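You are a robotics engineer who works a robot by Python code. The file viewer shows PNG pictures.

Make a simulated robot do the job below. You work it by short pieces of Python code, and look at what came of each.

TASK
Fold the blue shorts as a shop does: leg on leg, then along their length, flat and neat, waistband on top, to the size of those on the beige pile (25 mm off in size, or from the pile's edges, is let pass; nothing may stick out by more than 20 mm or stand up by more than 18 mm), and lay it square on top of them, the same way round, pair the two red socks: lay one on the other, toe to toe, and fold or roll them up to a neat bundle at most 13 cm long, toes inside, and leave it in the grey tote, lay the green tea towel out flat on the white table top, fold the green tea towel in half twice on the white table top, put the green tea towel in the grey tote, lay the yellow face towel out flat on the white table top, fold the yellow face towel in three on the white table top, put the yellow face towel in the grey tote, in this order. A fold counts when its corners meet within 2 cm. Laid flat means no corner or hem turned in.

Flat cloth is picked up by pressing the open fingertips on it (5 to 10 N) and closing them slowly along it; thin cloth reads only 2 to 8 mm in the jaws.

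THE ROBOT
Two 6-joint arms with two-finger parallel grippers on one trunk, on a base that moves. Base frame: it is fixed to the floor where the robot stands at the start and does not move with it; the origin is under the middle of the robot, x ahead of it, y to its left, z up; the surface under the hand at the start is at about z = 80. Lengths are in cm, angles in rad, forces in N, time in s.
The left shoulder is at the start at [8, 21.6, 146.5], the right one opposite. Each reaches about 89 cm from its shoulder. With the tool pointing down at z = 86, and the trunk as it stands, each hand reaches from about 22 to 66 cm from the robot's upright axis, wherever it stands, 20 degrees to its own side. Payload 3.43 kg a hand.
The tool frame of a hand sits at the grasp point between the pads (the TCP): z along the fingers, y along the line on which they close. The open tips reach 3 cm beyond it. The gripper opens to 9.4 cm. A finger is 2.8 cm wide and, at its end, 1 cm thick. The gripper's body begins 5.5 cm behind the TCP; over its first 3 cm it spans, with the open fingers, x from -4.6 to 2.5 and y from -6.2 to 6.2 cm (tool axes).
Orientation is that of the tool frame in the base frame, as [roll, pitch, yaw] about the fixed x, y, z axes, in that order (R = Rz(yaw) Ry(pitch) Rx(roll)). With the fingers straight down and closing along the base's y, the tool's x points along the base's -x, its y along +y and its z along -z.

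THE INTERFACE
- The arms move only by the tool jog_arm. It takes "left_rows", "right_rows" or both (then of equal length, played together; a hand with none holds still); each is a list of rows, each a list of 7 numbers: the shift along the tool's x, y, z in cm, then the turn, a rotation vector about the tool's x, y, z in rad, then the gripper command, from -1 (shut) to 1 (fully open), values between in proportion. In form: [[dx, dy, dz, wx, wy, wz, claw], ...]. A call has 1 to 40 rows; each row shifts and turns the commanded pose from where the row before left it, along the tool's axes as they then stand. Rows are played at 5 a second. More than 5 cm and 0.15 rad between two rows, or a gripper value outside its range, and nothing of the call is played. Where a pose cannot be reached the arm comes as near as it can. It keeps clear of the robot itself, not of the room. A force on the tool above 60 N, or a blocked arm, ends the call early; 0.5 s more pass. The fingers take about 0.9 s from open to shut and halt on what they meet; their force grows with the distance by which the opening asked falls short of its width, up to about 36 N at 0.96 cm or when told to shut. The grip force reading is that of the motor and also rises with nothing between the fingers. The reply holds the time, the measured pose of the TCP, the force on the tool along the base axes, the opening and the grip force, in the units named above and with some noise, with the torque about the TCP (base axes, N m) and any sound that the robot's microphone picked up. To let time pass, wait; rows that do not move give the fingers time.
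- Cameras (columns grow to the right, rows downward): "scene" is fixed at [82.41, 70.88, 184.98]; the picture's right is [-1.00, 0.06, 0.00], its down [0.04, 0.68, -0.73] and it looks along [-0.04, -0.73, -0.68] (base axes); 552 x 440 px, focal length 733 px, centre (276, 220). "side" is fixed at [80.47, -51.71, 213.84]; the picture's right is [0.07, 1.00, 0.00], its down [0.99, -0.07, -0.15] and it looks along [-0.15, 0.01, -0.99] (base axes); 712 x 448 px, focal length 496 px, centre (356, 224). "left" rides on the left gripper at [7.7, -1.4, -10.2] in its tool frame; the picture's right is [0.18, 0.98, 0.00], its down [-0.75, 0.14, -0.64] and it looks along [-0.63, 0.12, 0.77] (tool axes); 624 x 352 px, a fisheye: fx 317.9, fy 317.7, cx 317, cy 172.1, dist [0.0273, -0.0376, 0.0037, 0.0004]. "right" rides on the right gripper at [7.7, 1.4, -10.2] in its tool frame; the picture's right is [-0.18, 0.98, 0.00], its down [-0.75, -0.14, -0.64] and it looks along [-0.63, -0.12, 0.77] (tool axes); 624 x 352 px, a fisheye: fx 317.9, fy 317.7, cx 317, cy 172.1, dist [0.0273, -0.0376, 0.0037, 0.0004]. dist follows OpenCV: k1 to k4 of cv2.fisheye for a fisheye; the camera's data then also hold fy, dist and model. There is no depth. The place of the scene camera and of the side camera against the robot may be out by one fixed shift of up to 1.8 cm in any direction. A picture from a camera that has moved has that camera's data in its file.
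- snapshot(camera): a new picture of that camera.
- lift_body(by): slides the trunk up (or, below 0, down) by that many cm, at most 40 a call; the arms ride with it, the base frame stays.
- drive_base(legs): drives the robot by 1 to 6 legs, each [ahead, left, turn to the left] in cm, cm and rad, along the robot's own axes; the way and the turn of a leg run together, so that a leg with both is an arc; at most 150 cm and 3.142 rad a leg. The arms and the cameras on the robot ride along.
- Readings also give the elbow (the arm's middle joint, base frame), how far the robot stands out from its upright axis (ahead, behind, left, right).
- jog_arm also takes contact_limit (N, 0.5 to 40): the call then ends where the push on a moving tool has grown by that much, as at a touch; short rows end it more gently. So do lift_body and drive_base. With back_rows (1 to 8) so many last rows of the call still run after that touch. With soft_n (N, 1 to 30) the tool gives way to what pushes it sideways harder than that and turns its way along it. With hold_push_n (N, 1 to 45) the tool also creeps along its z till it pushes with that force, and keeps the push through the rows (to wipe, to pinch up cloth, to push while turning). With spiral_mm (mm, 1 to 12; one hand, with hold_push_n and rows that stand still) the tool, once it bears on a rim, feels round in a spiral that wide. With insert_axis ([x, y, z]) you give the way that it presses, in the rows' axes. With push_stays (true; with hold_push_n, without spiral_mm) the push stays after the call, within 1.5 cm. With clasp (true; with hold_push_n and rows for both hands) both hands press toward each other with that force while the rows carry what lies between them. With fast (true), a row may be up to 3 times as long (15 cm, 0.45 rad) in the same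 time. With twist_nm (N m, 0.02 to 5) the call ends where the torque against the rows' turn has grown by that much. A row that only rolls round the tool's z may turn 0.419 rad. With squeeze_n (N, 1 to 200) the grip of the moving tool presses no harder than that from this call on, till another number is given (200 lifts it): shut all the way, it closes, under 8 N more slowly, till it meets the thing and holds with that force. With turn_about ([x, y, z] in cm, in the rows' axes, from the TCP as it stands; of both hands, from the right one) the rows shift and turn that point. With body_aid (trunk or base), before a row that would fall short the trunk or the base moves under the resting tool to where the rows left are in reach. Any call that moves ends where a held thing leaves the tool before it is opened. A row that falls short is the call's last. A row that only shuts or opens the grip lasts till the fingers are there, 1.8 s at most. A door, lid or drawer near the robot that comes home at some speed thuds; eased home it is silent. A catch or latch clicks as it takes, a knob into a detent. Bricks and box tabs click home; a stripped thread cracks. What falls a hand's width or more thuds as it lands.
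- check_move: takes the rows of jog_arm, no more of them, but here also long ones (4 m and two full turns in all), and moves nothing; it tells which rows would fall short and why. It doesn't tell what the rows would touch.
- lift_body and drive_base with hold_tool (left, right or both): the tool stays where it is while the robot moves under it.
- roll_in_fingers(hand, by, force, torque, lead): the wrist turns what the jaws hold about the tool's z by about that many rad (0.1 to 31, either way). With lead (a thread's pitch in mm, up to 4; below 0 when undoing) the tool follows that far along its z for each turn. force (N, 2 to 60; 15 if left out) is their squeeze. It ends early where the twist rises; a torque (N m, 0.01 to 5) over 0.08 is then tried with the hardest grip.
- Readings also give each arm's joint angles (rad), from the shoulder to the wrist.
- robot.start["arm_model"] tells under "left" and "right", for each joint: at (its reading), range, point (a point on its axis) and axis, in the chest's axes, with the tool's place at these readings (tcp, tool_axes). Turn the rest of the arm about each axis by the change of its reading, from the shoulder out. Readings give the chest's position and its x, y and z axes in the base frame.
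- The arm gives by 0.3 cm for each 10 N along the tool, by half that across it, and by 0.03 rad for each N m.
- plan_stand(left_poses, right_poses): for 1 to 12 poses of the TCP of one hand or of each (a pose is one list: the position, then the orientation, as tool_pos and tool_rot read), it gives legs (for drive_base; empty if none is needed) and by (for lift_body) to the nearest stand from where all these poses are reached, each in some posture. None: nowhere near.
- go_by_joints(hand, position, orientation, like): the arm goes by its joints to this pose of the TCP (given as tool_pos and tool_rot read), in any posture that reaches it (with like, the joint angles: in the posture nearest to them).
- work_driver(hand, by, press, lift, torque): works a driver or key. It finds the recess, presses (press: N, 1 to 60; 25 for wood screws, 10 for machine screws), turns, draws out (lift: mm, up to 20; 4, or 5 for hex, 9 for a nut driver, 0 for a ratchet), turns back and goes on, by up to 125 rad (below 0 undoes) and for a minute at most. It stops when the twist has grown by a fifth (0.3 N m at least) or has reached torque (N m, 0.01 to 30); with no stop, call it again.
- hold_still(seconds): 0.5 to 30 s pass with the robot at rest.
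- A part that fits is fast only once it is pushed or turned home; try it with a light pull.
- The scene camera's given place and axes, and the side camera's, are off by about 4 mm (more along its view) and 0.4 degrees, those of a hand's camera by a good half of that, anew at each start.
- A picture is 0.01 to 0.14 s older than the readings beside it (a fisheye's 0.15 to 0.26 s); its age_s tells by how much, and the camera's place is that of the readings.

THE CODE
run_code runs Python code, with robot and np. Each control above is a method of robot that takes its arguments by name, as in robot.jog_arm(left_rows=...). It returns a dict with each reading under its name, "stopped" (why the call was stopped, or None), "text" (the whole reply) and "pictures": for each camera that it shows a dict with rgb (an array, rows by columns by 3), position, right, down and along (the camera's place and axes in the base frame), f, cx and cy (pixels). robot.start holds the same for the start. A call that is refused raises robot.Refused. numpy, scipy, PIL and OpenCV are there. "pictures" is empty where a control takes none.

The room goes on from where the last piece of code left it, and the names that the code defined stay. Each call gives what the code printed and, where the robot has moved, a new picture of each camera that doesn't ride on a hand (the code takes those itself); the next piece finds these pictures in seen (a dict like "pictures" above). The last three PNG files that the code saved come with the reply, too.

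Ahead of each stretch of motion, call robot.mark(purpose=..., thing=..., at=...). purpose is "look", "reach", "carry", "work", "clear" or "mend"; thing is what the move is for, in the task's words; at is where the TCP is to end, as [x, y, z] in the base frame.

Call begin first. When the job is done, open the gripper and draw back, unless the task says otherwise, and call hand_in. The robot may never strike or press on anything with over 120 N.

Request:
begin()

```text
The code runs in /workdir/runs/start0.
clock: 0.0
left_tool_pos: [52.54, 4.79, 103.24]
left_tool_rot: [-3.142, -0.002, -3.142]
left_force: [0.0, 0.0, 0.0]
left_moment: [0.0, 0.0, 0.0]
left_width: 9.39
left_finger_force: 0.0
left_joint angles: [-0.36, 0.386, 0.0, 1.6, 0.0, -1.988, 0.36]
left_elbow: [23.9, 15.6, 114.3]
right_tool_pos: [44.1, -41.17, 101.25]
right_tool_rot: [-3.142, 0.0, 3.142]
right_force: [0.0, 0.0, 0.0]
right_moment: [0.0, 0.0, 0.0]
right_width: 9.39
right_finger_force: 0.0
right_joint angles: [0.497, 0.197, 0.0, 1.81, 0.0, -2.007, -0.497]
right_elbow: [17.4, -26.7, 111.7]
trunk travel left (down, up): [-79.7, 4.3]
robot x, y, heading: [-0.04, 0.03, -0.001]
stands out: [58.0, 33.0, 31.0, 47.0]
chest position: [0.03, -0.01, 146.53]
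chest axes: [[1.0, 0.0, -0.0002], [0.0, 1.0, 0.0001], [0.0002, -0.0001, 1.0]]
at 0 s; pictures: scene, side
```

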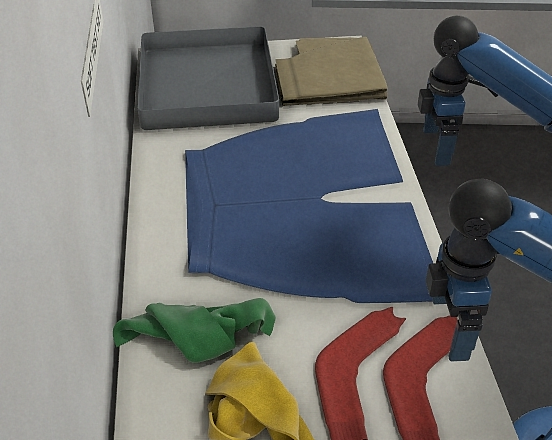

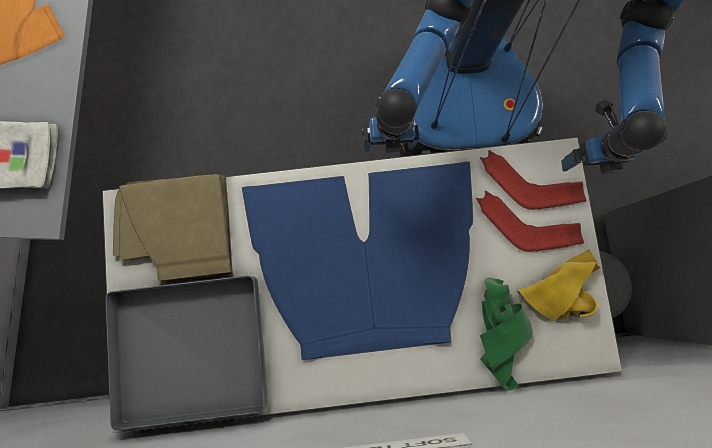

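```python
import numpy as np, cv2
from PIL import Image
print(robot.start.keys())
for k,v in robot.start.items():
    if k not in ('pictures','text'): print(k, v)
P=robot.start['pictures']
for k,v in P.items():
    print(k,{a:b for a,b in v.items() if a!='rgb'})
def save(img,name,scale=1,crop=None):
    if isinstance(img,dict): img=img['rgb']
    img=np.asarray(img).astype(np.uint8)
    if crop: img=img[crop[1]:crop[3],crop[0]:crop[2]]
    if scale!=1: img=cv2.resize(img,None,fx=scale,fy=scale,interpolation=cv2.INTER_CUBIC)
    Image.fromarray(img).save(name)
save(P['side'],'side.png',2.5)
save(P['scene'],'scene.png',2.5)
```

```text
dict_keys(['stopped', 'text', 'clock', 'left_tool_pos', 'left_tool_rot', 'left_force', 'left_moment', 'left_width', 'left_finger_force', 'left_joint angles', 'left_elbow', 'right_tool_pos', 'right_tool_rot', 'right_force', 'right_moment', 'right_width', 'right_finger_force', 'right_joint angles', 'right_elbow', 'trunk travel left (down, up)', 'robot x, y, heading', 'stands out', 'chest position', 'chest axes', 'pictures', 'arm_model'])
stopped None
clock 0.0
left_tool_pos [52.54, 4.79, 103.24]
left_tool_rot [-3.142, -0.002, -3.142]
left_force [0.0, 0.0, 0.0]
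left_moment [0.0, 0.0, 0.0]
left_width 9.39
left_finger_force 0.0
left_joint angles [-0.36, 0.386, 0.0, 1.6, 0.0, -1.988, 0.36]
left_elbow [23.9, 15.6, 114.3]
right_tool_pos [44.1, -41.17, 101.25]
right_tool_rot [-3.142, 0.0, 3.142]
right_force [0.0, 0.0, 0.0]
right_moment [0.0, 0.0, 0.0]
right_width 9.39
right_finger_force 0.0
right_joint angles [0.497, 0.197, 0.0, 1.81, 0.0, -2.007, -0.497]
right_elbow [17.4, -26.7, 111.7]
trunk travel left (down, up) [-79.7, 4.3]
robot x, y, heading [-0.04, 0.03, -0.001]
stands out [58.0, 33.0, 31.0, 47.0]
chest position [0.03, -0.01, 146.53]
chest axes [[1.0, 0.0, -0.0002], [0.0, 1.0, 0.0001], [0.0002, -0.0001, 1.0]]
arm_model {'left': {'at': [-0.36024, 0.38485, 0.0, 1.60134, -0.00017, -1.98706, 0.36024], 'range': [[-1.8675, 1.8675], [-1.15192, 2.16421], [0.0, 0.0], [0.03491, 2.56563], [-2.86234, 2.86234], [-2.00713, 2.00713], [-3.00197, 3.00197]], 'point': [[7.97, 21.57, 10.21], [7.97, 21.57, 0.02], [11.79, 20.13, -10.06], [23.92, 15.56, -32.18], [34.02, 11.76, -31.46], [52.51, 4.8, -22.74], [52.5, 4.8, -29.74]], 'axis': [[-0.0002, 0.0001, 1.0], [-0.3525, -0.9358, 0.0], [0.0, 0.0, 0.0], [-0.3525, -0.9358, 0.0], [-0.8561, 0.3225, -0.4038], [-0.3525, -0.9358, -0.0002], [0.0005, -0.0005, 1.0]], 'slides': [False, False, False, False, False, False, False], 'tcp': [52.49, 4.8, -43.24], 'tool_axes': [[-1.0, 0.0, 0.0005], [0.0, 1.0, 0.0005], [-0.0005, 0.0005, -1.0]]}, 'right': {'at': [0.49742, 0.19635, 0.0, 1.8106, -0.0007, -2.00661, -0.49794], 'range': [[-1.8675, 1.8675], [-1.15192, 2.16421], [0.0, 0.0], [0.03491, 2.56563], [-2.86234, 2.86234], [-2.00713, 2.00713], [-3.00197, 3.00197]], 'point': [[7.97, -21.55, 10.21], [7.97, -21.55, 0.02], [9.83, -22.57, -10.64], [17.38, -26.66, -34.8], [26.85, -31.8, -33.86], [44.05, -41.14, -24.73], [44.05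, -41.14, -31.73]], 'axis': [[0.0002, -0.0001, -1.0], [-0.4771, -0.8788, 0.0], [0.0, 0.0, 0.0], [-0.4771, -0.8788, 0.0], [0.7964, -0.4324, 0.4228], [-0.4774, -0.8787, 0.0006], [0.0003, -0.0008, -1.0]], 'slides': [False, False, False, False, False, False, False], 'tcp': [44.05, -41.16, -45.23], 'tool_axes': [[-1.0, -0.0002, -0.0003], [-0.0002, 1.0, -0.0008], [0.0003, -0.0008, -1.0]]}}
scene {'position': array([ 82.41,  70.88, 184.98]), 'right': array([-0.9981,  0.061 ,  0.    ]), 'down': array([ 0.0416,  0.6803, -0.7317]), 'along': array([-0.0447, -0.7304, -0.6816]), 'f': 732.6, 'cx': 276.0, 'cy': 220.0, 'age_s': 0.097}
right {'position': array([ 36.4 , -39.77, 111.49]), 'right': array([ 1.858e-01,  9.825e-01, -4.000e-04]), 'down': array([ 0.7529, -0.142 ,  0.6427]), 'along': array([ 0.6315, -0.1198, -0.7661]), 'f': 317.9, 'cx': 317.0, 'cy': 172.1, 'fy': 317.7, 'dist': array([ 0.0273, -0.0376,  0.0037,  0.0004]), 'model': 'fisheye', 'age_s': 0.195}
left {'position': array([ 44.81,   3.39, 113.52]), 'right': array([-1.821e-01,  9.833e-01,  8.000e-04]), 'down': array([0.754 , 0.1391, 0.642 ]), 'along': array([ 0.6312,  0.1176, -0.7667]), 'f': 317.9, 'cx': 317.0, 'cy': 172.1, 'fy': 317.7, 'dist': array([ 0.0273, -0.0376,  0.0037,  0.0004]), 'model': 'fisheye', 'age_s': 0.171}
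side {'position': array([ 80.47, -51.71, 213.84]), 'right': array([0.068 , 0.9977, 0.    ]), 'down': array([ 0.9862, -0.0672, -0.1513]), 'along': array([-0.1509,  0.0103, -0.9885]), 'f': 495.7, 'cx': 356.0, 'cy': 224.0, 'age_s': 0.07}
at 0 s; pictures: side.png, scene.png
```

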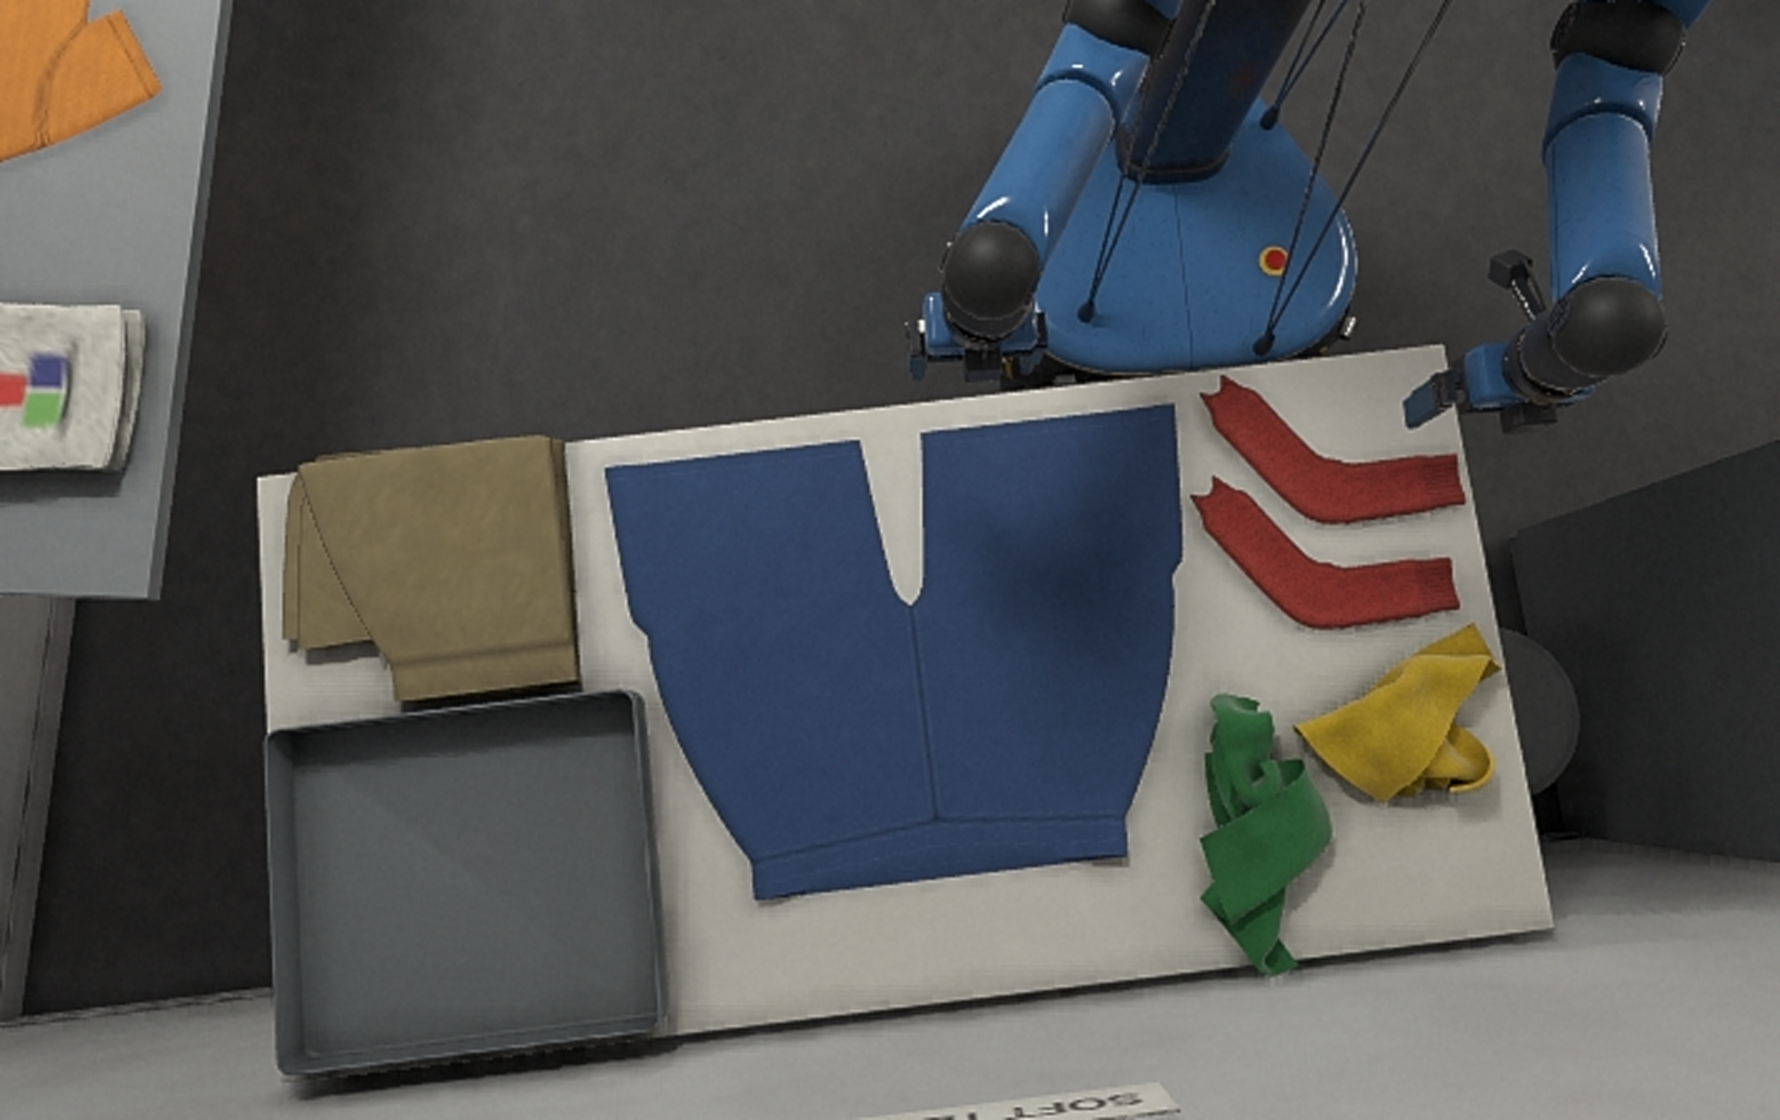

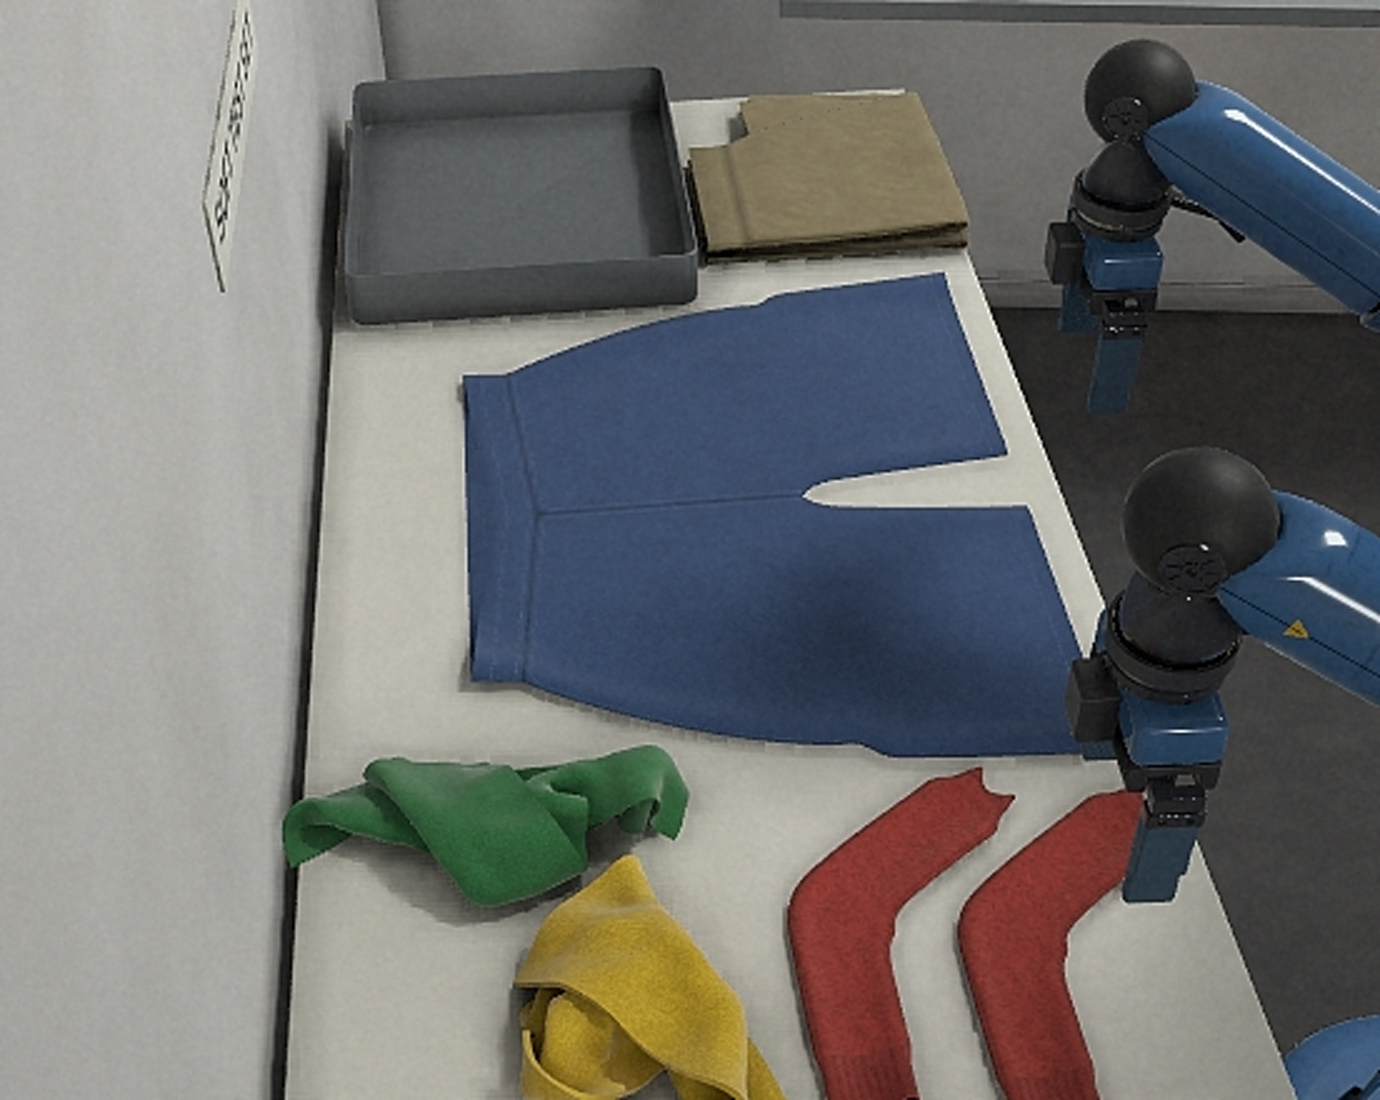

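```python
def proj(cam,pts):
    pts=np.asarray(pts,float); d=pts-np.asarray(cam['position'])
    x=d@np.asarray(cam['right']); y=d@np.asarray(cam['down']); z=d@np.asarray(cam['along'])
    if cam.get('model')=='fisheye':
        r=np.hypot(x,y); th=np.arctan2(r,z); k=cam['dist']
        td=th*(1+k[0]*th**2+k[1]*th**4+k[2]*th**6+k[3]*th**8)
        s=td/np.maximum(r,1e-9)
        u=cam['f']*x*s+cam['cx']; v=cam['fy']*y*s+cam['cy']
        u=np.where(th>1.35,-1e4,u)
    else:
        u=cam['f']*x/z+cam['cx']; v=cam['f']*y/z+cam['cy']
    return np.stack([u,v],-1)
def ray(cam,uv):
    u,v=uv
    if cam.get('model')=='fisheye':
        a=(u-cam['cx'])/cam['f']; b=(v-cam['cy'])/cam['fy']; td=np.hypot(a,b); th=td; k=cam['dist']
        for _ in range(30):
            th=td/(1+k[0]*th**2+k[1]*th**4+k[2]*th**6+k[3]*th**8)
        s=np.sin(th)/max(td,1e-9); d=np.array([a*s,b*s,np.cos(th)])
    else:
        d=np.array([(u-cam['cx'])/cam['f'],(v-cam['cy'])/cam['f'],1])
    w=d[0]*np.asarray(cam['right'])+d[1]*np.asarray(cam['down'])+d[2]*np.asarray(cam['along'])
    return w/np.linalg.norm(w)
def hit(cam,uv,z=80):
    w=ray(cam,uv); p=np.asarray(cam['position']); return p+w*(z-p[2])/w[2]
def tri(obs):
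    A=np.zeros((3,3)); b=np.zeros(3)
    for cam,uv in obs:
        w=ray(cam,uv); M=np.eye(3)-np.outer(w,w); A+=M; b+=M@np.asarray(cam['position'])
    p=np.linalg.solve(A,b)
    return p,[np.linalg.norm(np.cross(p-np.asarray(c['position']),ray(c,uv))) for c,uv in obs]
def ortho(cam,xr=(35,115),yr=(-125,25),z=80,s=10,grid=10,name=None,marks=None):
    # picture: up = +x, left = +y (as the robot sees it)
    xs=xr[1]-(np.arange(int((xr[1]-xr[0])*s))+.5)/s; ys=yr[1]-(np.arange(int((yr[1]-yr[0])*s))+.5)/s
    X,Y=np.meshgrid(xs,ys,indexing='ij')
    uv=proj(cam,np.stack([X,Y,np.full_like(X,z)],-1)).astype(np.float32)
    im=cv2.remap(np.asarray(cam['rgb']).astype(np.uint8),uv[...,0],uv[...,1],cv2.INTER_CUBIC)
    im=np.ascontiguousarray(im)
    if grid:
        ov=im.copy()
        for x in np.arange(np.ceil(xr[0]/grid)*grid,xr[1],grid):
            r=int((xr[1]-x)*s); cv2.line(ov,(0,r),(im.shape[1],r),(0,255,255),1)
        for y in np.arange(np.ceil(yr[0]/grid)*grid,yr[1],grid):
            c=int((yr[1]-y)*s); cv2.line(ov,(c,0),(c,im.shape[0]),(0,255,255),1)
        im=cv2.addWeighted(ov,.35,im,.65,0)
        for x in np.arange(np.ceil(xr[0]/grid)*grid,xr[1],grid):
            r=int((xr[1]-x)*s); cv2.putText(im,'%g'%x,(2,r-2),0,.45,(255,0,255),1)
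        for y in np.arange(np.ceil(yr[0]/grid)*grid,yr[1],grid):
            c=int((yr[1]-y)*s); cv2.putText(im,'%g'%y,(c+2,12),0,.45,(255,0,255),1)
    if marks:
        for m in marks: cv2.circle(im,(int((yr[1]-m[1])*s),int((xr[1]-m[0])*s)),3,(255,0,0),-1)
    if name: Image.fromarray(im).save(name)
    return im
ortho(P['side'],name='o1.png'); ortho(P['scene'],name='o2.png')
save(np.vstack([P['left']['rgb'],P['right']['rgb']]),'hands.png',1.5)
```

```text
at 0 s; pictures: o1.png, o2.png, hands.png
```

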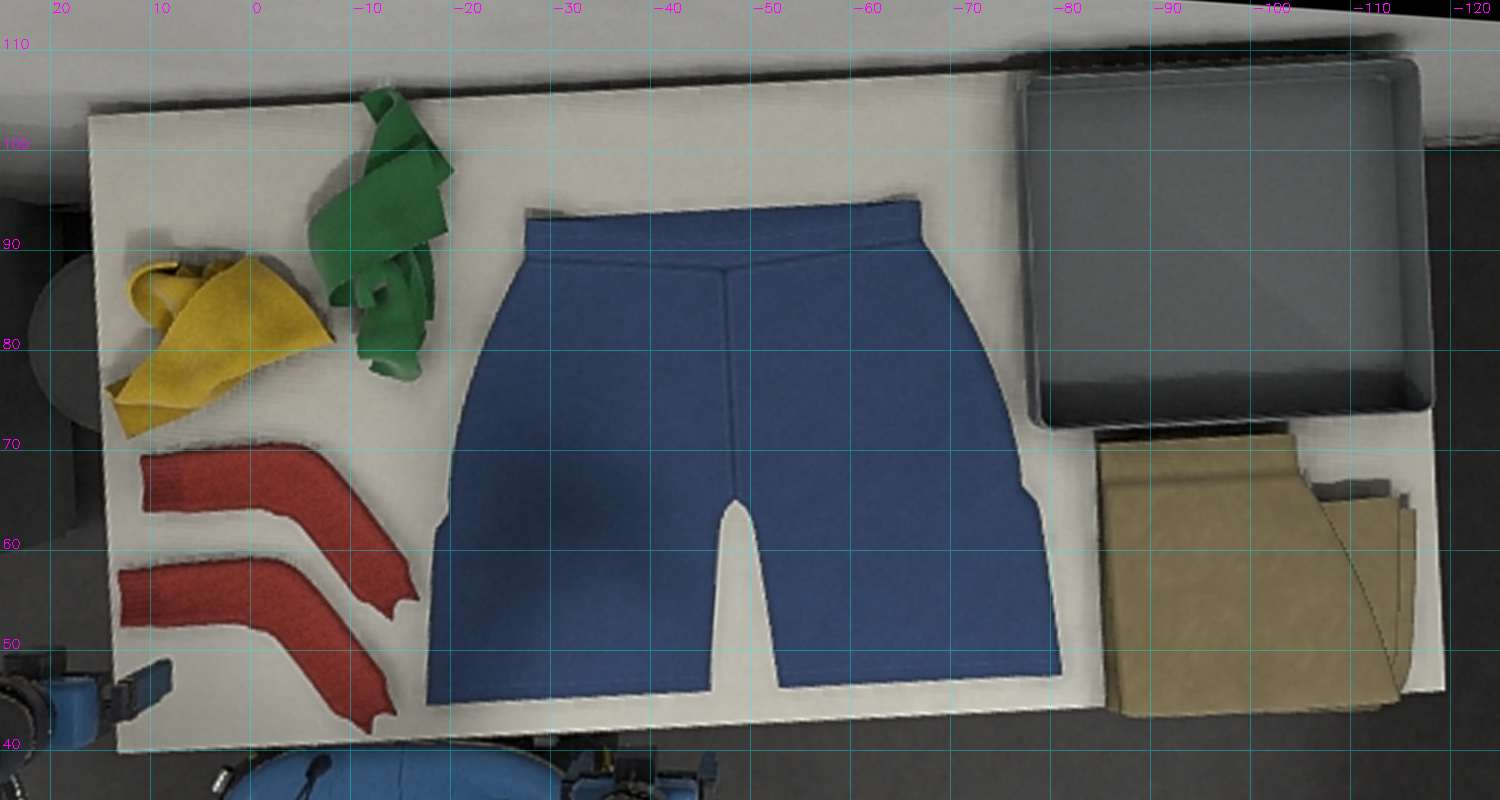

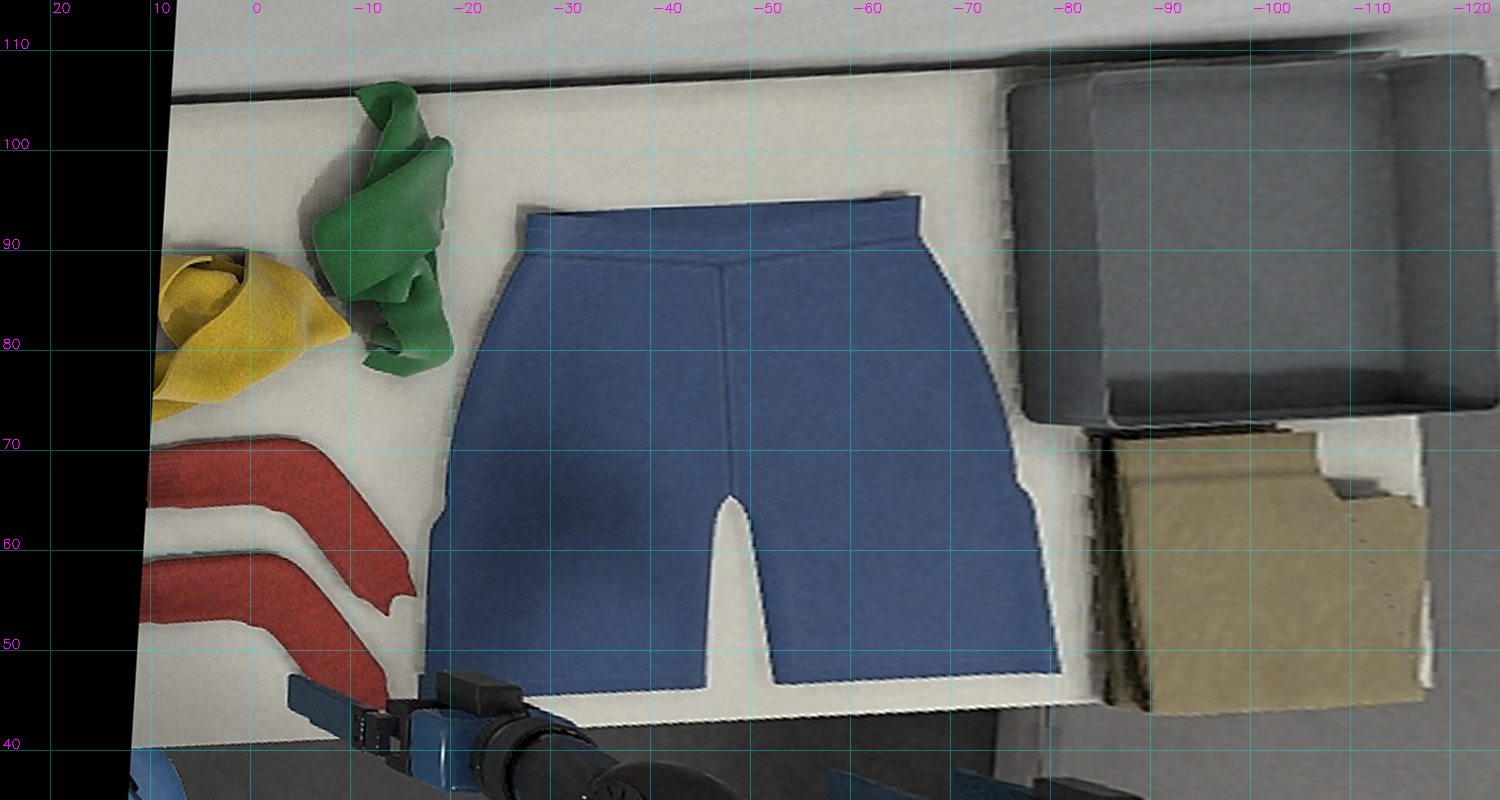

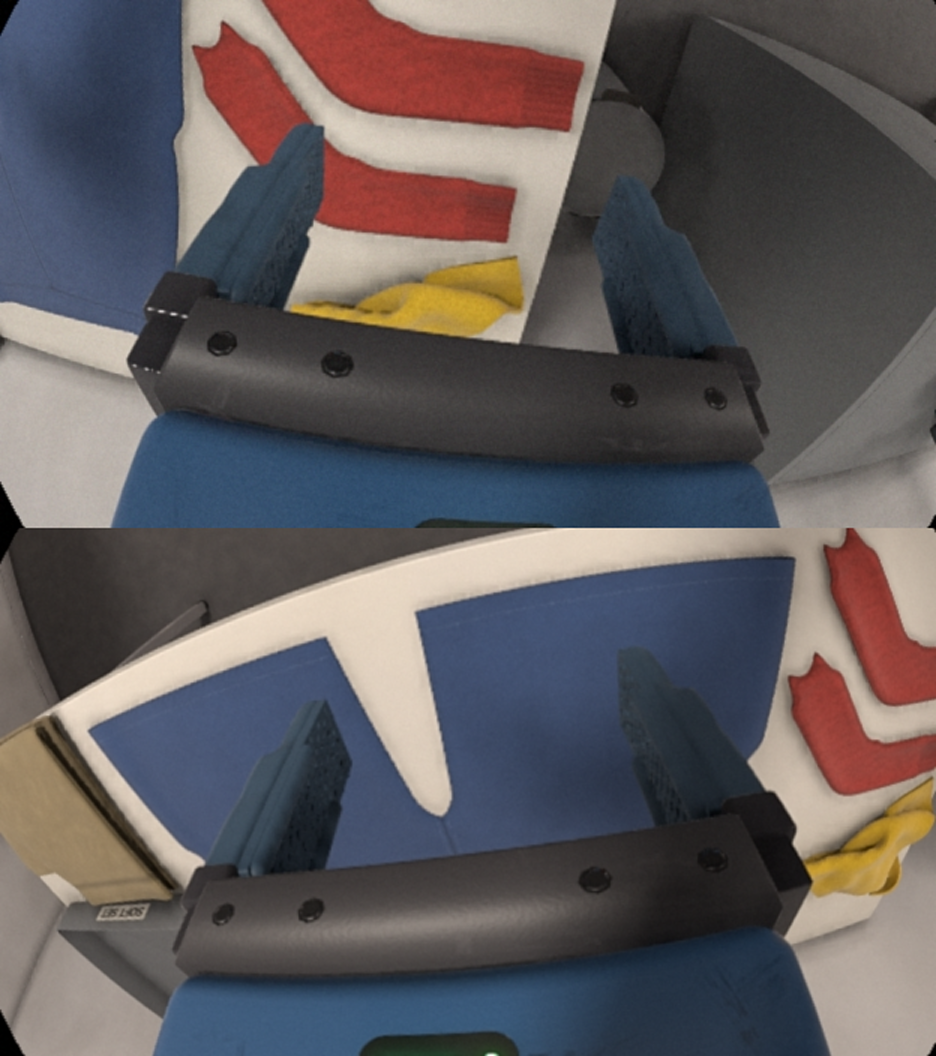

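```python
a=ortho(P['left'],xr=(35,100),yr=(-100,25),s=10); b=ortho(P['right'],xr=(35,100),yr=(-100,25),s=10)
Image.fromarray(np.vstack([a,b])).save('o3.png')
def avg(cam,n=8):
    ims=[]
    for i in range(n):
        r=robot.snapshot(camera=cam); c=r['pictures'][cam]; ims.append(np.asarray(c['rgb']).astype(float))
    c=dict(c); c['rgb']=np.mean(ims,0); return c
S=avg('side'); C=avg('scene')
save(S,'pile1.png',7,(95,160,255,300)); save(C,'pile2.png',8,(255,20,405,120))
```

```text
at 0 s; pictures: o3.png, pile1.png, pile2.png
```

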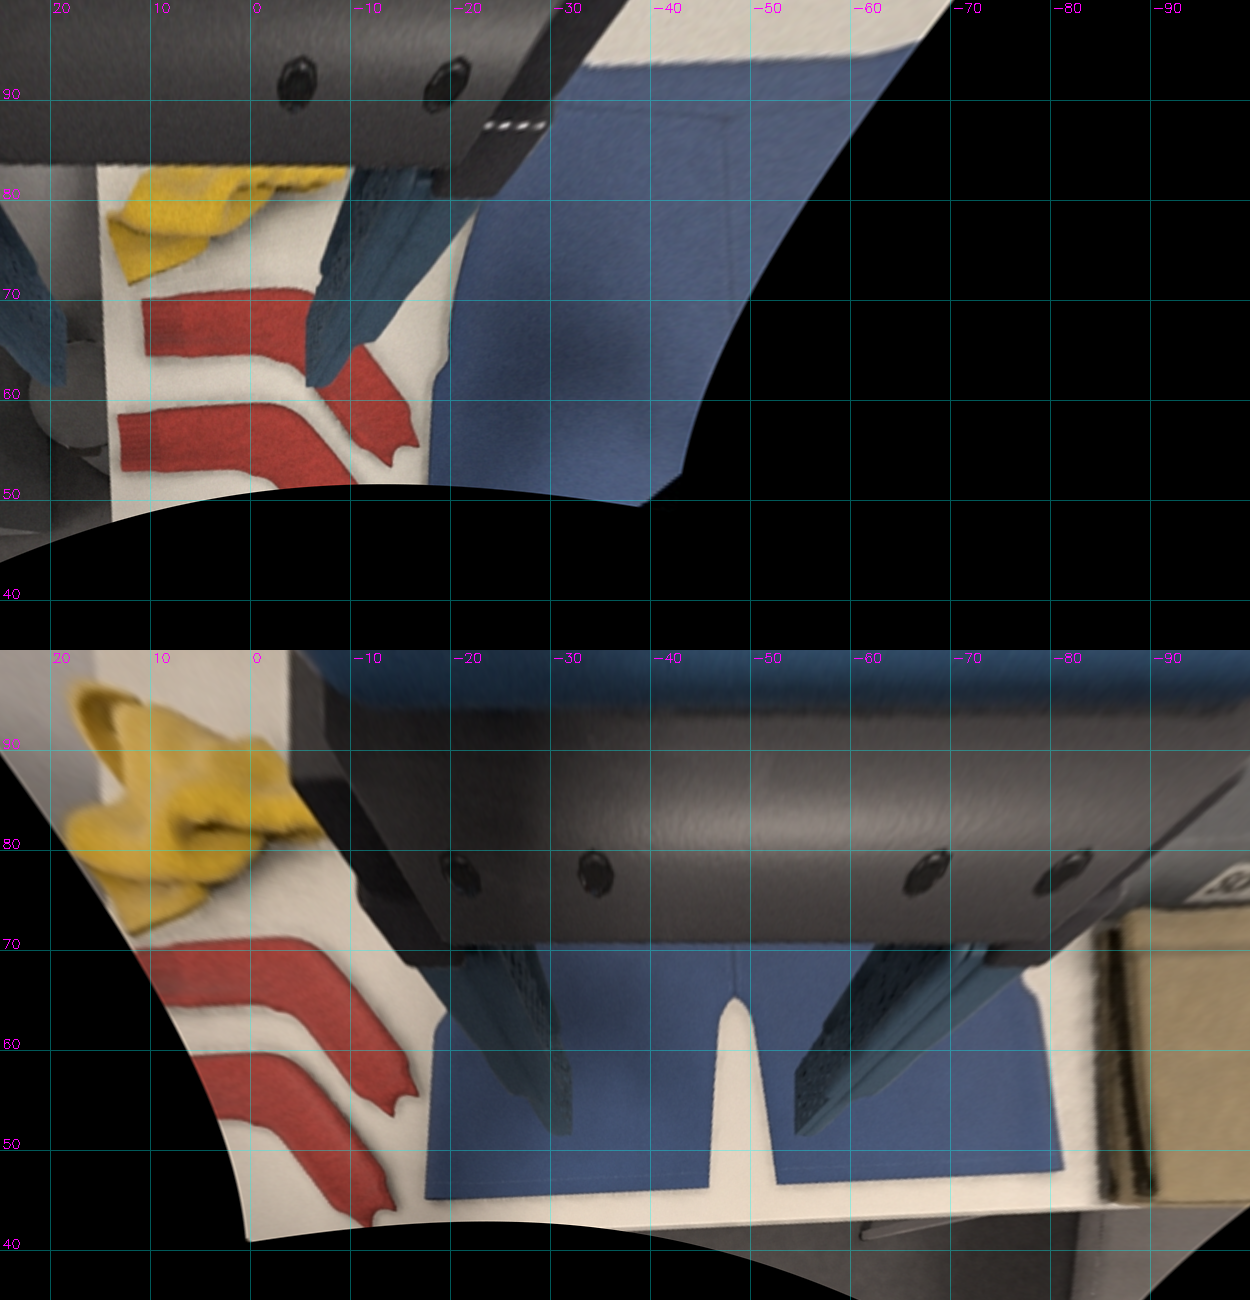

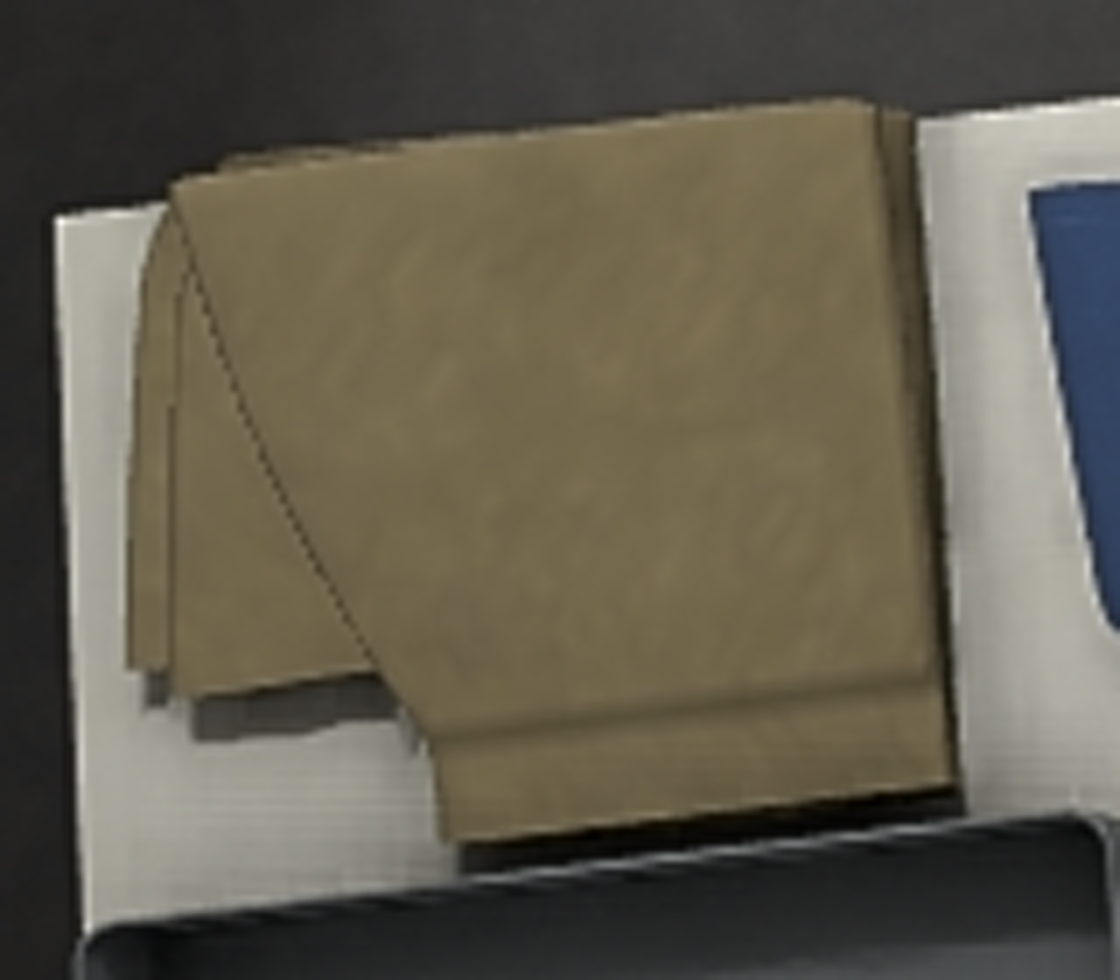

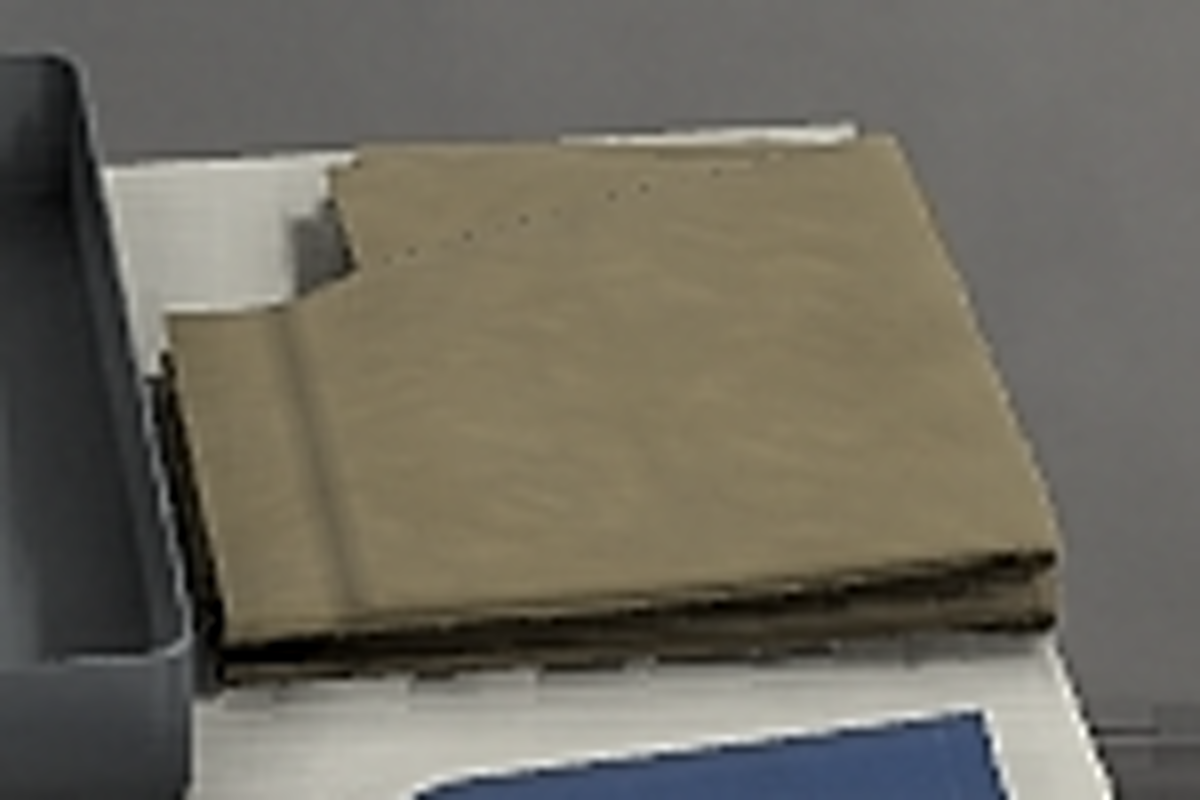

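```python
import time
# pile corners (top)
sp=lambda u,v:(95+(u+.5)/7-.5,160+(v+.5)/7-.5); cp=lambda u,v:(255+(u+.5)/8-.5,20+(v+.5)/8-.5)
for n,a,b in [('waist R',(443,842),(166,313)),('waist L',(945,783),(225,645)),('fold R',(172,186),(893,136)),('fold L',(868,100),(1055,548)),('hem R',(176,697),(358,150))]:
    print(n,tri([(S,sp(*a)),(C,cp(*b))]))
s25=lambda u,v:((u+.5)/2.5-.5,(v+.5)/2.5-.5)
for n,a,b in [('tote nearL',(636,693),(694,252)),('tote farL',(664,1028),(349,272)),('tote nearR',(269,737),(657,70)),('tote farR',(280,1072),(357,87)),
  ('waistL',(1126,856),(472,682)),('waistR',(757,899),(463,377)),('hemR',(606,467),(944,273)),('hemRin',(859,440),(1008,455)),('hemLin',(922,433),(1028,506)),('crotch',(911,605),(803,495))]:
    print(n,tri([(S,s25(*a)),(C,s25(*b))]))
for z in (15,20,25,30):
    print(z,[hit(S,s25(*p),z).round(1) for p in [(1087,315),(1265,347),(1270,122),(1190,372),(1357,255),(1175,180)]])
save(S,'base.png',5,(360,0,580,180))
```

```text
waist R (array([  71.7923617 , -103.74791705,   81.72889374]), [np.float64(0.11855370541887807), np.float64(0.11855370541889207)])
waist L (array([ 70.92959112, -84.92833126,  80.89771428]), [np.float64(0.2521458605551546), np.float64(0.25214586055518134)])
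fold R (array([  45.53183478, -114.05625817,   81.79815964]), [np.float64(0.027550903307759524), np.float64(0.027550903307753494)])
fold L (array([ 44.29447474, -86.79135597,  82.28174844]), [np.float64(0.24890637141984576), np.float64(0.24890637141984023)])
hem R (array([  65.03384632, -113.70264565,   82.05158418]), [np.float64(0.47776245217814245), np.float64(0.47776245217815994)])
tote nearL (array([ 72.94679816, -77.44047731,  85.85435224]), [np.float64(0.07363697819008183), np.float64(0.07363697819006905)])
tote farL (array([105.92312169, -75.87073782,  85.99197676]), [np.float64(0.040845641676322694), np.float64(0.04084564167634588)])
tote nearR (array([  74.76294015, -115.64013098,   84.6520633 ]), [np.float64(0.017534048941116563), np.float64(0.017534048941116816)])
tote farR (array([ 107.99914732, -114.48339445,   84.27928257]), [np.float64(0.10356181790636979), np.float64(0.10356181790638287)])
waistL (array([ 93.32165416, -27.69784149,  79.93348632]), [np.float64(0.17709824174520702), np.float64(0.17709824174523728)])
waistR (array([ 95.12378936, -66.75348427,  79.96765766]), [np.float64(0.23020997493193993), np.float64(0.23020997493191642)])
hemR (array([ 47.52162429, -81.01871674,  79.94825803]), [np.float64(0.09278507351130048), np.float64(0.0927850735112994)])
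hemRin (array([ 46.28468603, -52.91919732,  79.56507009]), [np.float64(0.11046098315204038), np.float64(0.11046098315204086)])
hemLin (array([ 45.93696213, -45.86977237,  79.67607445]), [np.float64(0.05750317814821164), np.float64(0.05750317814820716)])
crotch (array([ 65.15674672, -48.45025774,  79.71886701]), [np.float64(0.14703348126396487), np.float64(0.14703348126395974)])
15 [array([ 10.8, -14. ,  15. ]), array([18.4, 15.1, 15. ]), array([-21.5,  20.5,  15. ]), array([21.8,  2.1, 15. ]), array([ 3.4, 32.4, 15. ]), array([-12. ,   3.1,  15. ])]
20 [array([ 12.6, -15. ,  20. ]), array([20. , 13.4, 20. ]), array([-18.9,  18.7,  20. ]), array([23.3,  0.8, 20. ]), array([ 5.3, 30.3, 20. ]), array([-9.7,  1.7, 20. ])]
25 [array([ 14.3, -15.9,  25. ]), array([21.5, 11.7, 25. ]), array([-16.3,  16.8,  25. ]), array([24.8, -0.6, 25. ]), array([ 7.3, 28.2, 25. ]), array([-7.4,  0.4, 25. ])]
30 [array([ 16.1, -16.9,  30. ]), array([23.1, 10. , 30. ]), array([-13.8,  15. ,  30. ]), array([26.3, -1.9, 30. ]), array([ 9.2, 26. , 30. ]), array([-5.1, -1. , 30. ])]
at 0 s; pictures: base.png
```

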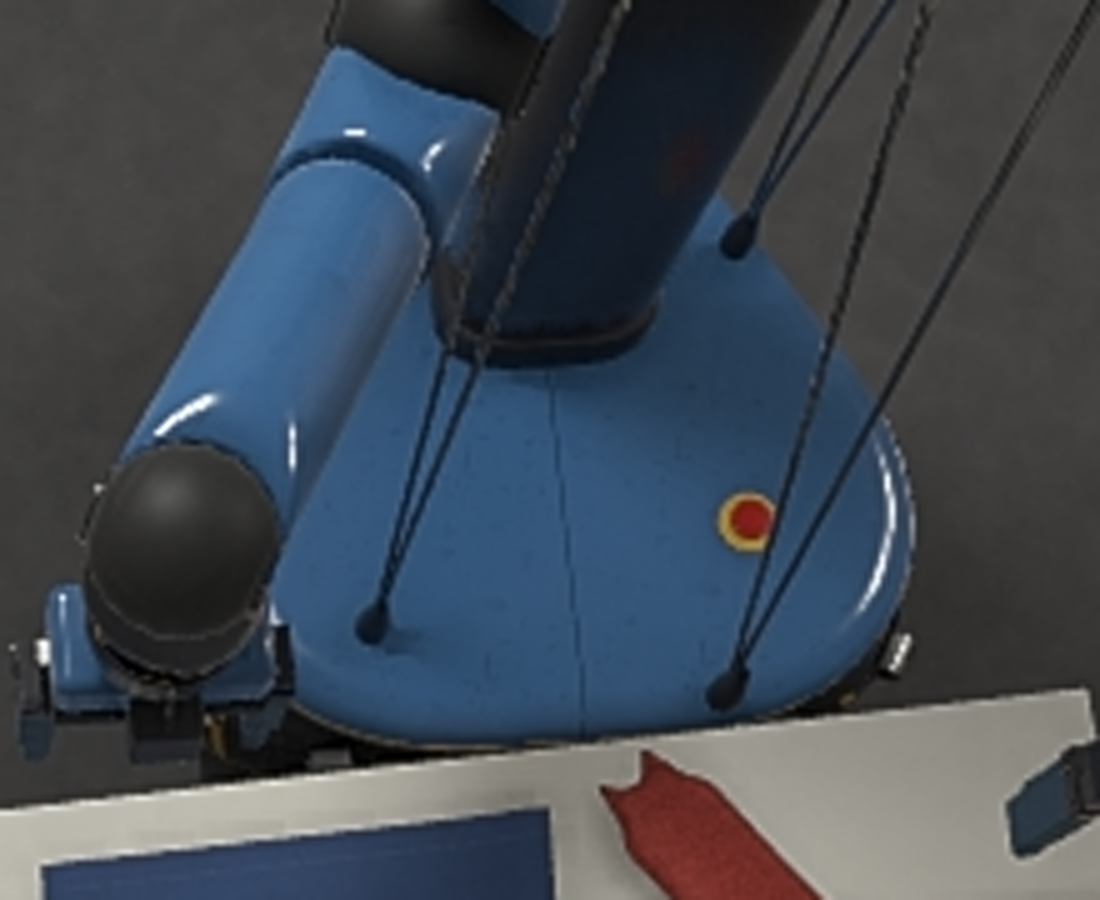

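```python
from scipy.spatial.transform import Rotation as Rot, Slerp
from scipy.optimize import least_squares, minimize
AM=robot.start['arm_model']
def rv(v): return Rot.from_rotvec(v).as_matrix()
def Rz(a): return rv([0,0,a])
def Ry(a): return rv([0,a,0])
def Rx(a): return rv([a,0,0])
def rpy2R(r): return Rot.from_euler('xyz',r).as_matrix()
def R2rpy(R): return Rot.from_matrix(R).as_euler('xyz')
def fk(h,q):
    m=AM[h]; R=np.eye(3); t=np.zeros(3); pts=[]
    for i in range(7):
        p=np.array(m['point'][i]); a=np.array(m['axis'][i]); pts.append(R@p+t)
        if np.linalg.norm(a)<.5: continue
        Ri=rv(a/np.linalg.norm(a)*(q[i]-m['at'][i])); t=t+R@(p-Ri@p); R=R@Ri
    return R@np.array(m['tcp'])+t, R@np.array(m['tool_axes']).T, pts
for h in ('left','right'):
    p,R,pts=fk(h,[0]*7); print(h,p.round(2),R.round(2),np.array(pts).round(2))
    p,R,pts=fk(h,[0,0,0,np.pi/2,0,0,0]); print(h,p.round(2),R.round(2),np.array(pts).round(2))
r=robot.check_move(left_rows=[[-15,0,15,0,0,0,0],[0,0,-30,0,0,0,0]]); print(r)
D=np.diag([-1,1,-1.])
r=robot.plan_stand(left_poses=[[91,-30,83,*R2rpy(D)],[93,-64,83,*R2rpy(D)]],right_poses=[[47,-21,83,*R2rpy(D)],[49,-78,83,*R2rpy(D)]]); print(r)
r=robot.plan_stand(right_poses=[[103,-30,83,*R2rpy(D)]]); print(r)
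```

```text
left [  7.98  21.56 -88.48] [[-1.  0.  0.]
 [ 0.  1. -0.]
 [-0. -0. -1.]] [[ 7.970e+00  2.157e+01  1.021e+01]
 [ 7.970e+00  2.157e+01  2.000e-02]
 [ 7.970e+00  2.157e+01 -1.086e+01]
 [ 1.168e+01  2.156e+01 -3.622e+01]
 [ 7.980e+00  2.157e+01 -4.639e+01]
 [ 7.990e+00  2.157e+01 -6.798e+01]
 [ 7.980e+00  2.156e+01 -7.498e+01]]
left [ 63.94  21.56 -39.92] [[ 0. -0.  1.]
 [-0.  1.  0.]
 [-1. -0.  0.]] [[ 7.970e+00  2.157e+01  1.021e+01]
 [ 7.970e+00  2.157e+01  2.000e-02]
 [ 7.970e+00  2.157e+01 -1.086e+01]
 [ 1.168e+01  2.156e+01 -3.622e+01]
 [ 2.184e+01  2.157e+01 -3.992e+01]
 [ 4.344e+01  2.157e+01 -3.991e+01]
 [ 5.044e+01  2.157e+01 -3.992e+01]]
right [  7.98 -21.57 -88.48] [[-1.  0.  0.]
 [ 0.  1. -0.]
 [-0. -0. -1.]] [[ 7.970e+00 -2.155e+01  1.021e+01]
 [ 7.970e+00 -2.155e+01  2.000e-02]
 [ 7.970e+00 -2.156e+01 -1.085e+01]
 [ 1.168e+01 -2.156e+01 -3.622e+01]
 [ 7.980e+00 -2.156e+01 -4.638e+01]
 [ 7.980e+00 -2.156e+01 -6.798e+01]
 [ 7.980e+00 -2.156e+01 -7.498e+01]]
right [ 63.94 -21.56 -39.92] [[ 0. -0.  1.]
 [-0.  1.  0.]
 [-1. -0.  0.]] [[ 7.970e+00 -2.155e+01  1.021e+01]
 [ 7.970e+00 -2.155e+01  2.000e-02]
 [ 7.970e+00 -2.156e+01 -1.085e+01]
 [ 1.168e+01 -2.156e+01 -3.622e+01]
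 [ 2.184e+01 -2.155e+01 -3.992e+01]
 [ 4.344e+01 -2.156e+01 -3.991e+01]
 [ 5.044e+01 -2.155e+01 -3.992e+01]]
{'stopped': None, 'text': 'left hand would fall short: row 1, 2 (row 1: the arm is stretched; short by 4.3 cm and 0.0 rad; no clear posture reaches the last pose from here; it does with the tool turned by [-0.262, 0.0, 0.0] rad about the base axes; with body_aid the robot looks for a place from which the rows are in reach)', 'left hand would fall short': 'row 1, 2 (row 1: the arm is stretched; short by 4.3 cm and 0.0 rad; no clear posture reaches the last pose from here; it does with the tool turned by [-0.262, 0.0, 0.0] rad about the base axes; with body_aid the robot looks for a place from which the rows are in reach)', 'pictures': {}}
{'stopped': None, 'text': 'legs: None\nby: None', 'legs': None, 'by': None, 'pictures': {}}
{'stopped': None, 'text': 'legs: [[22.5, -15.0, 0.0], [0.0, 0.0, 1.047]]\nby: -30.0', 'legs': [[22.5, -15.0, 0.0], [0.0, 0.0, 1.047]], 'by': -30.0, 'pictures': {}}
at 0 s; pictures: scene, side
```

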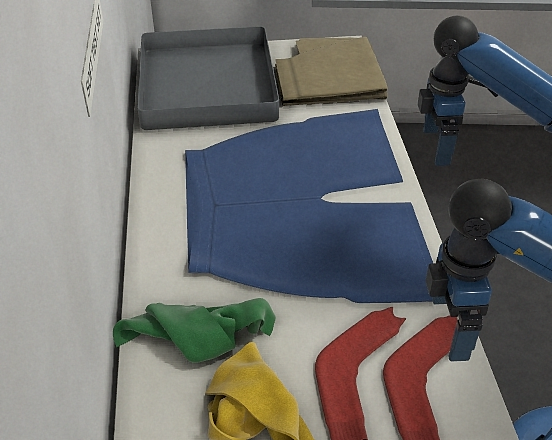

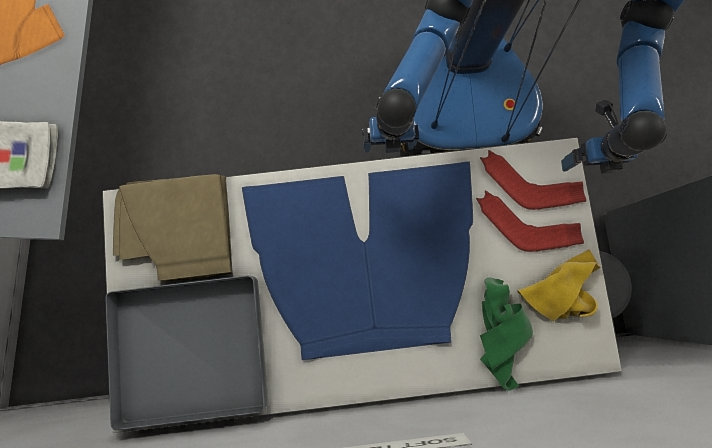

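```python
def compose(legs,b=(0,0,0)):
    x,y,t=b
    for a,l,w in legs:
        if abs(w)<1e-6: dx,dy=a,l
        else: dx=(a*np.sin(w)-l*(1-np.cos(w)))/w; dy=(a*(1-np.cos(w))+l*np.sin(w))/w
        x+=np.cos(t)*dx-np.sin(t)*dy; y+=np.sin(t)*dx+np.cos(t)*dy; t+=w
    return np.array([x,y,t])
for X in (90,95,98,101,104):
    t0=time.time()
    r=robot.plan_stand(left_poses=[[X,-27,83,*R2rpy(D)]],right_poses=[[X,-69,83,*R2rpy(D)]]); print(X,r['legs'],r['by'],None if r['legs'] is None else compose(r['legs']).round(2),round(time.time()-t0,1))
for X in (106,110,114):
    r=robot.plan_stand(right_poses=[[X,-50,90,*R2rpy(D)]]); print(X,r['legs'],r['by'],None if r['legs'] is None else compose(r['legs']).round(2))
```

```text
90 [[30.0, -45.0, 0.0]] -20.0 [ 30. -45.   0.] 0.4
95 [[30.0, -30.0, 0.0]] -30.0 [ 30. -30.   0.] 0.5
98 [[30.0, -45.0, 0.0]] -30.0 [ 30. -45.   0.] 0.4
101 None None None 0.4
104 None None None 0.4
106 None None None
110 None None None
114 None None None
at 0 s; pictures: scene, side
```

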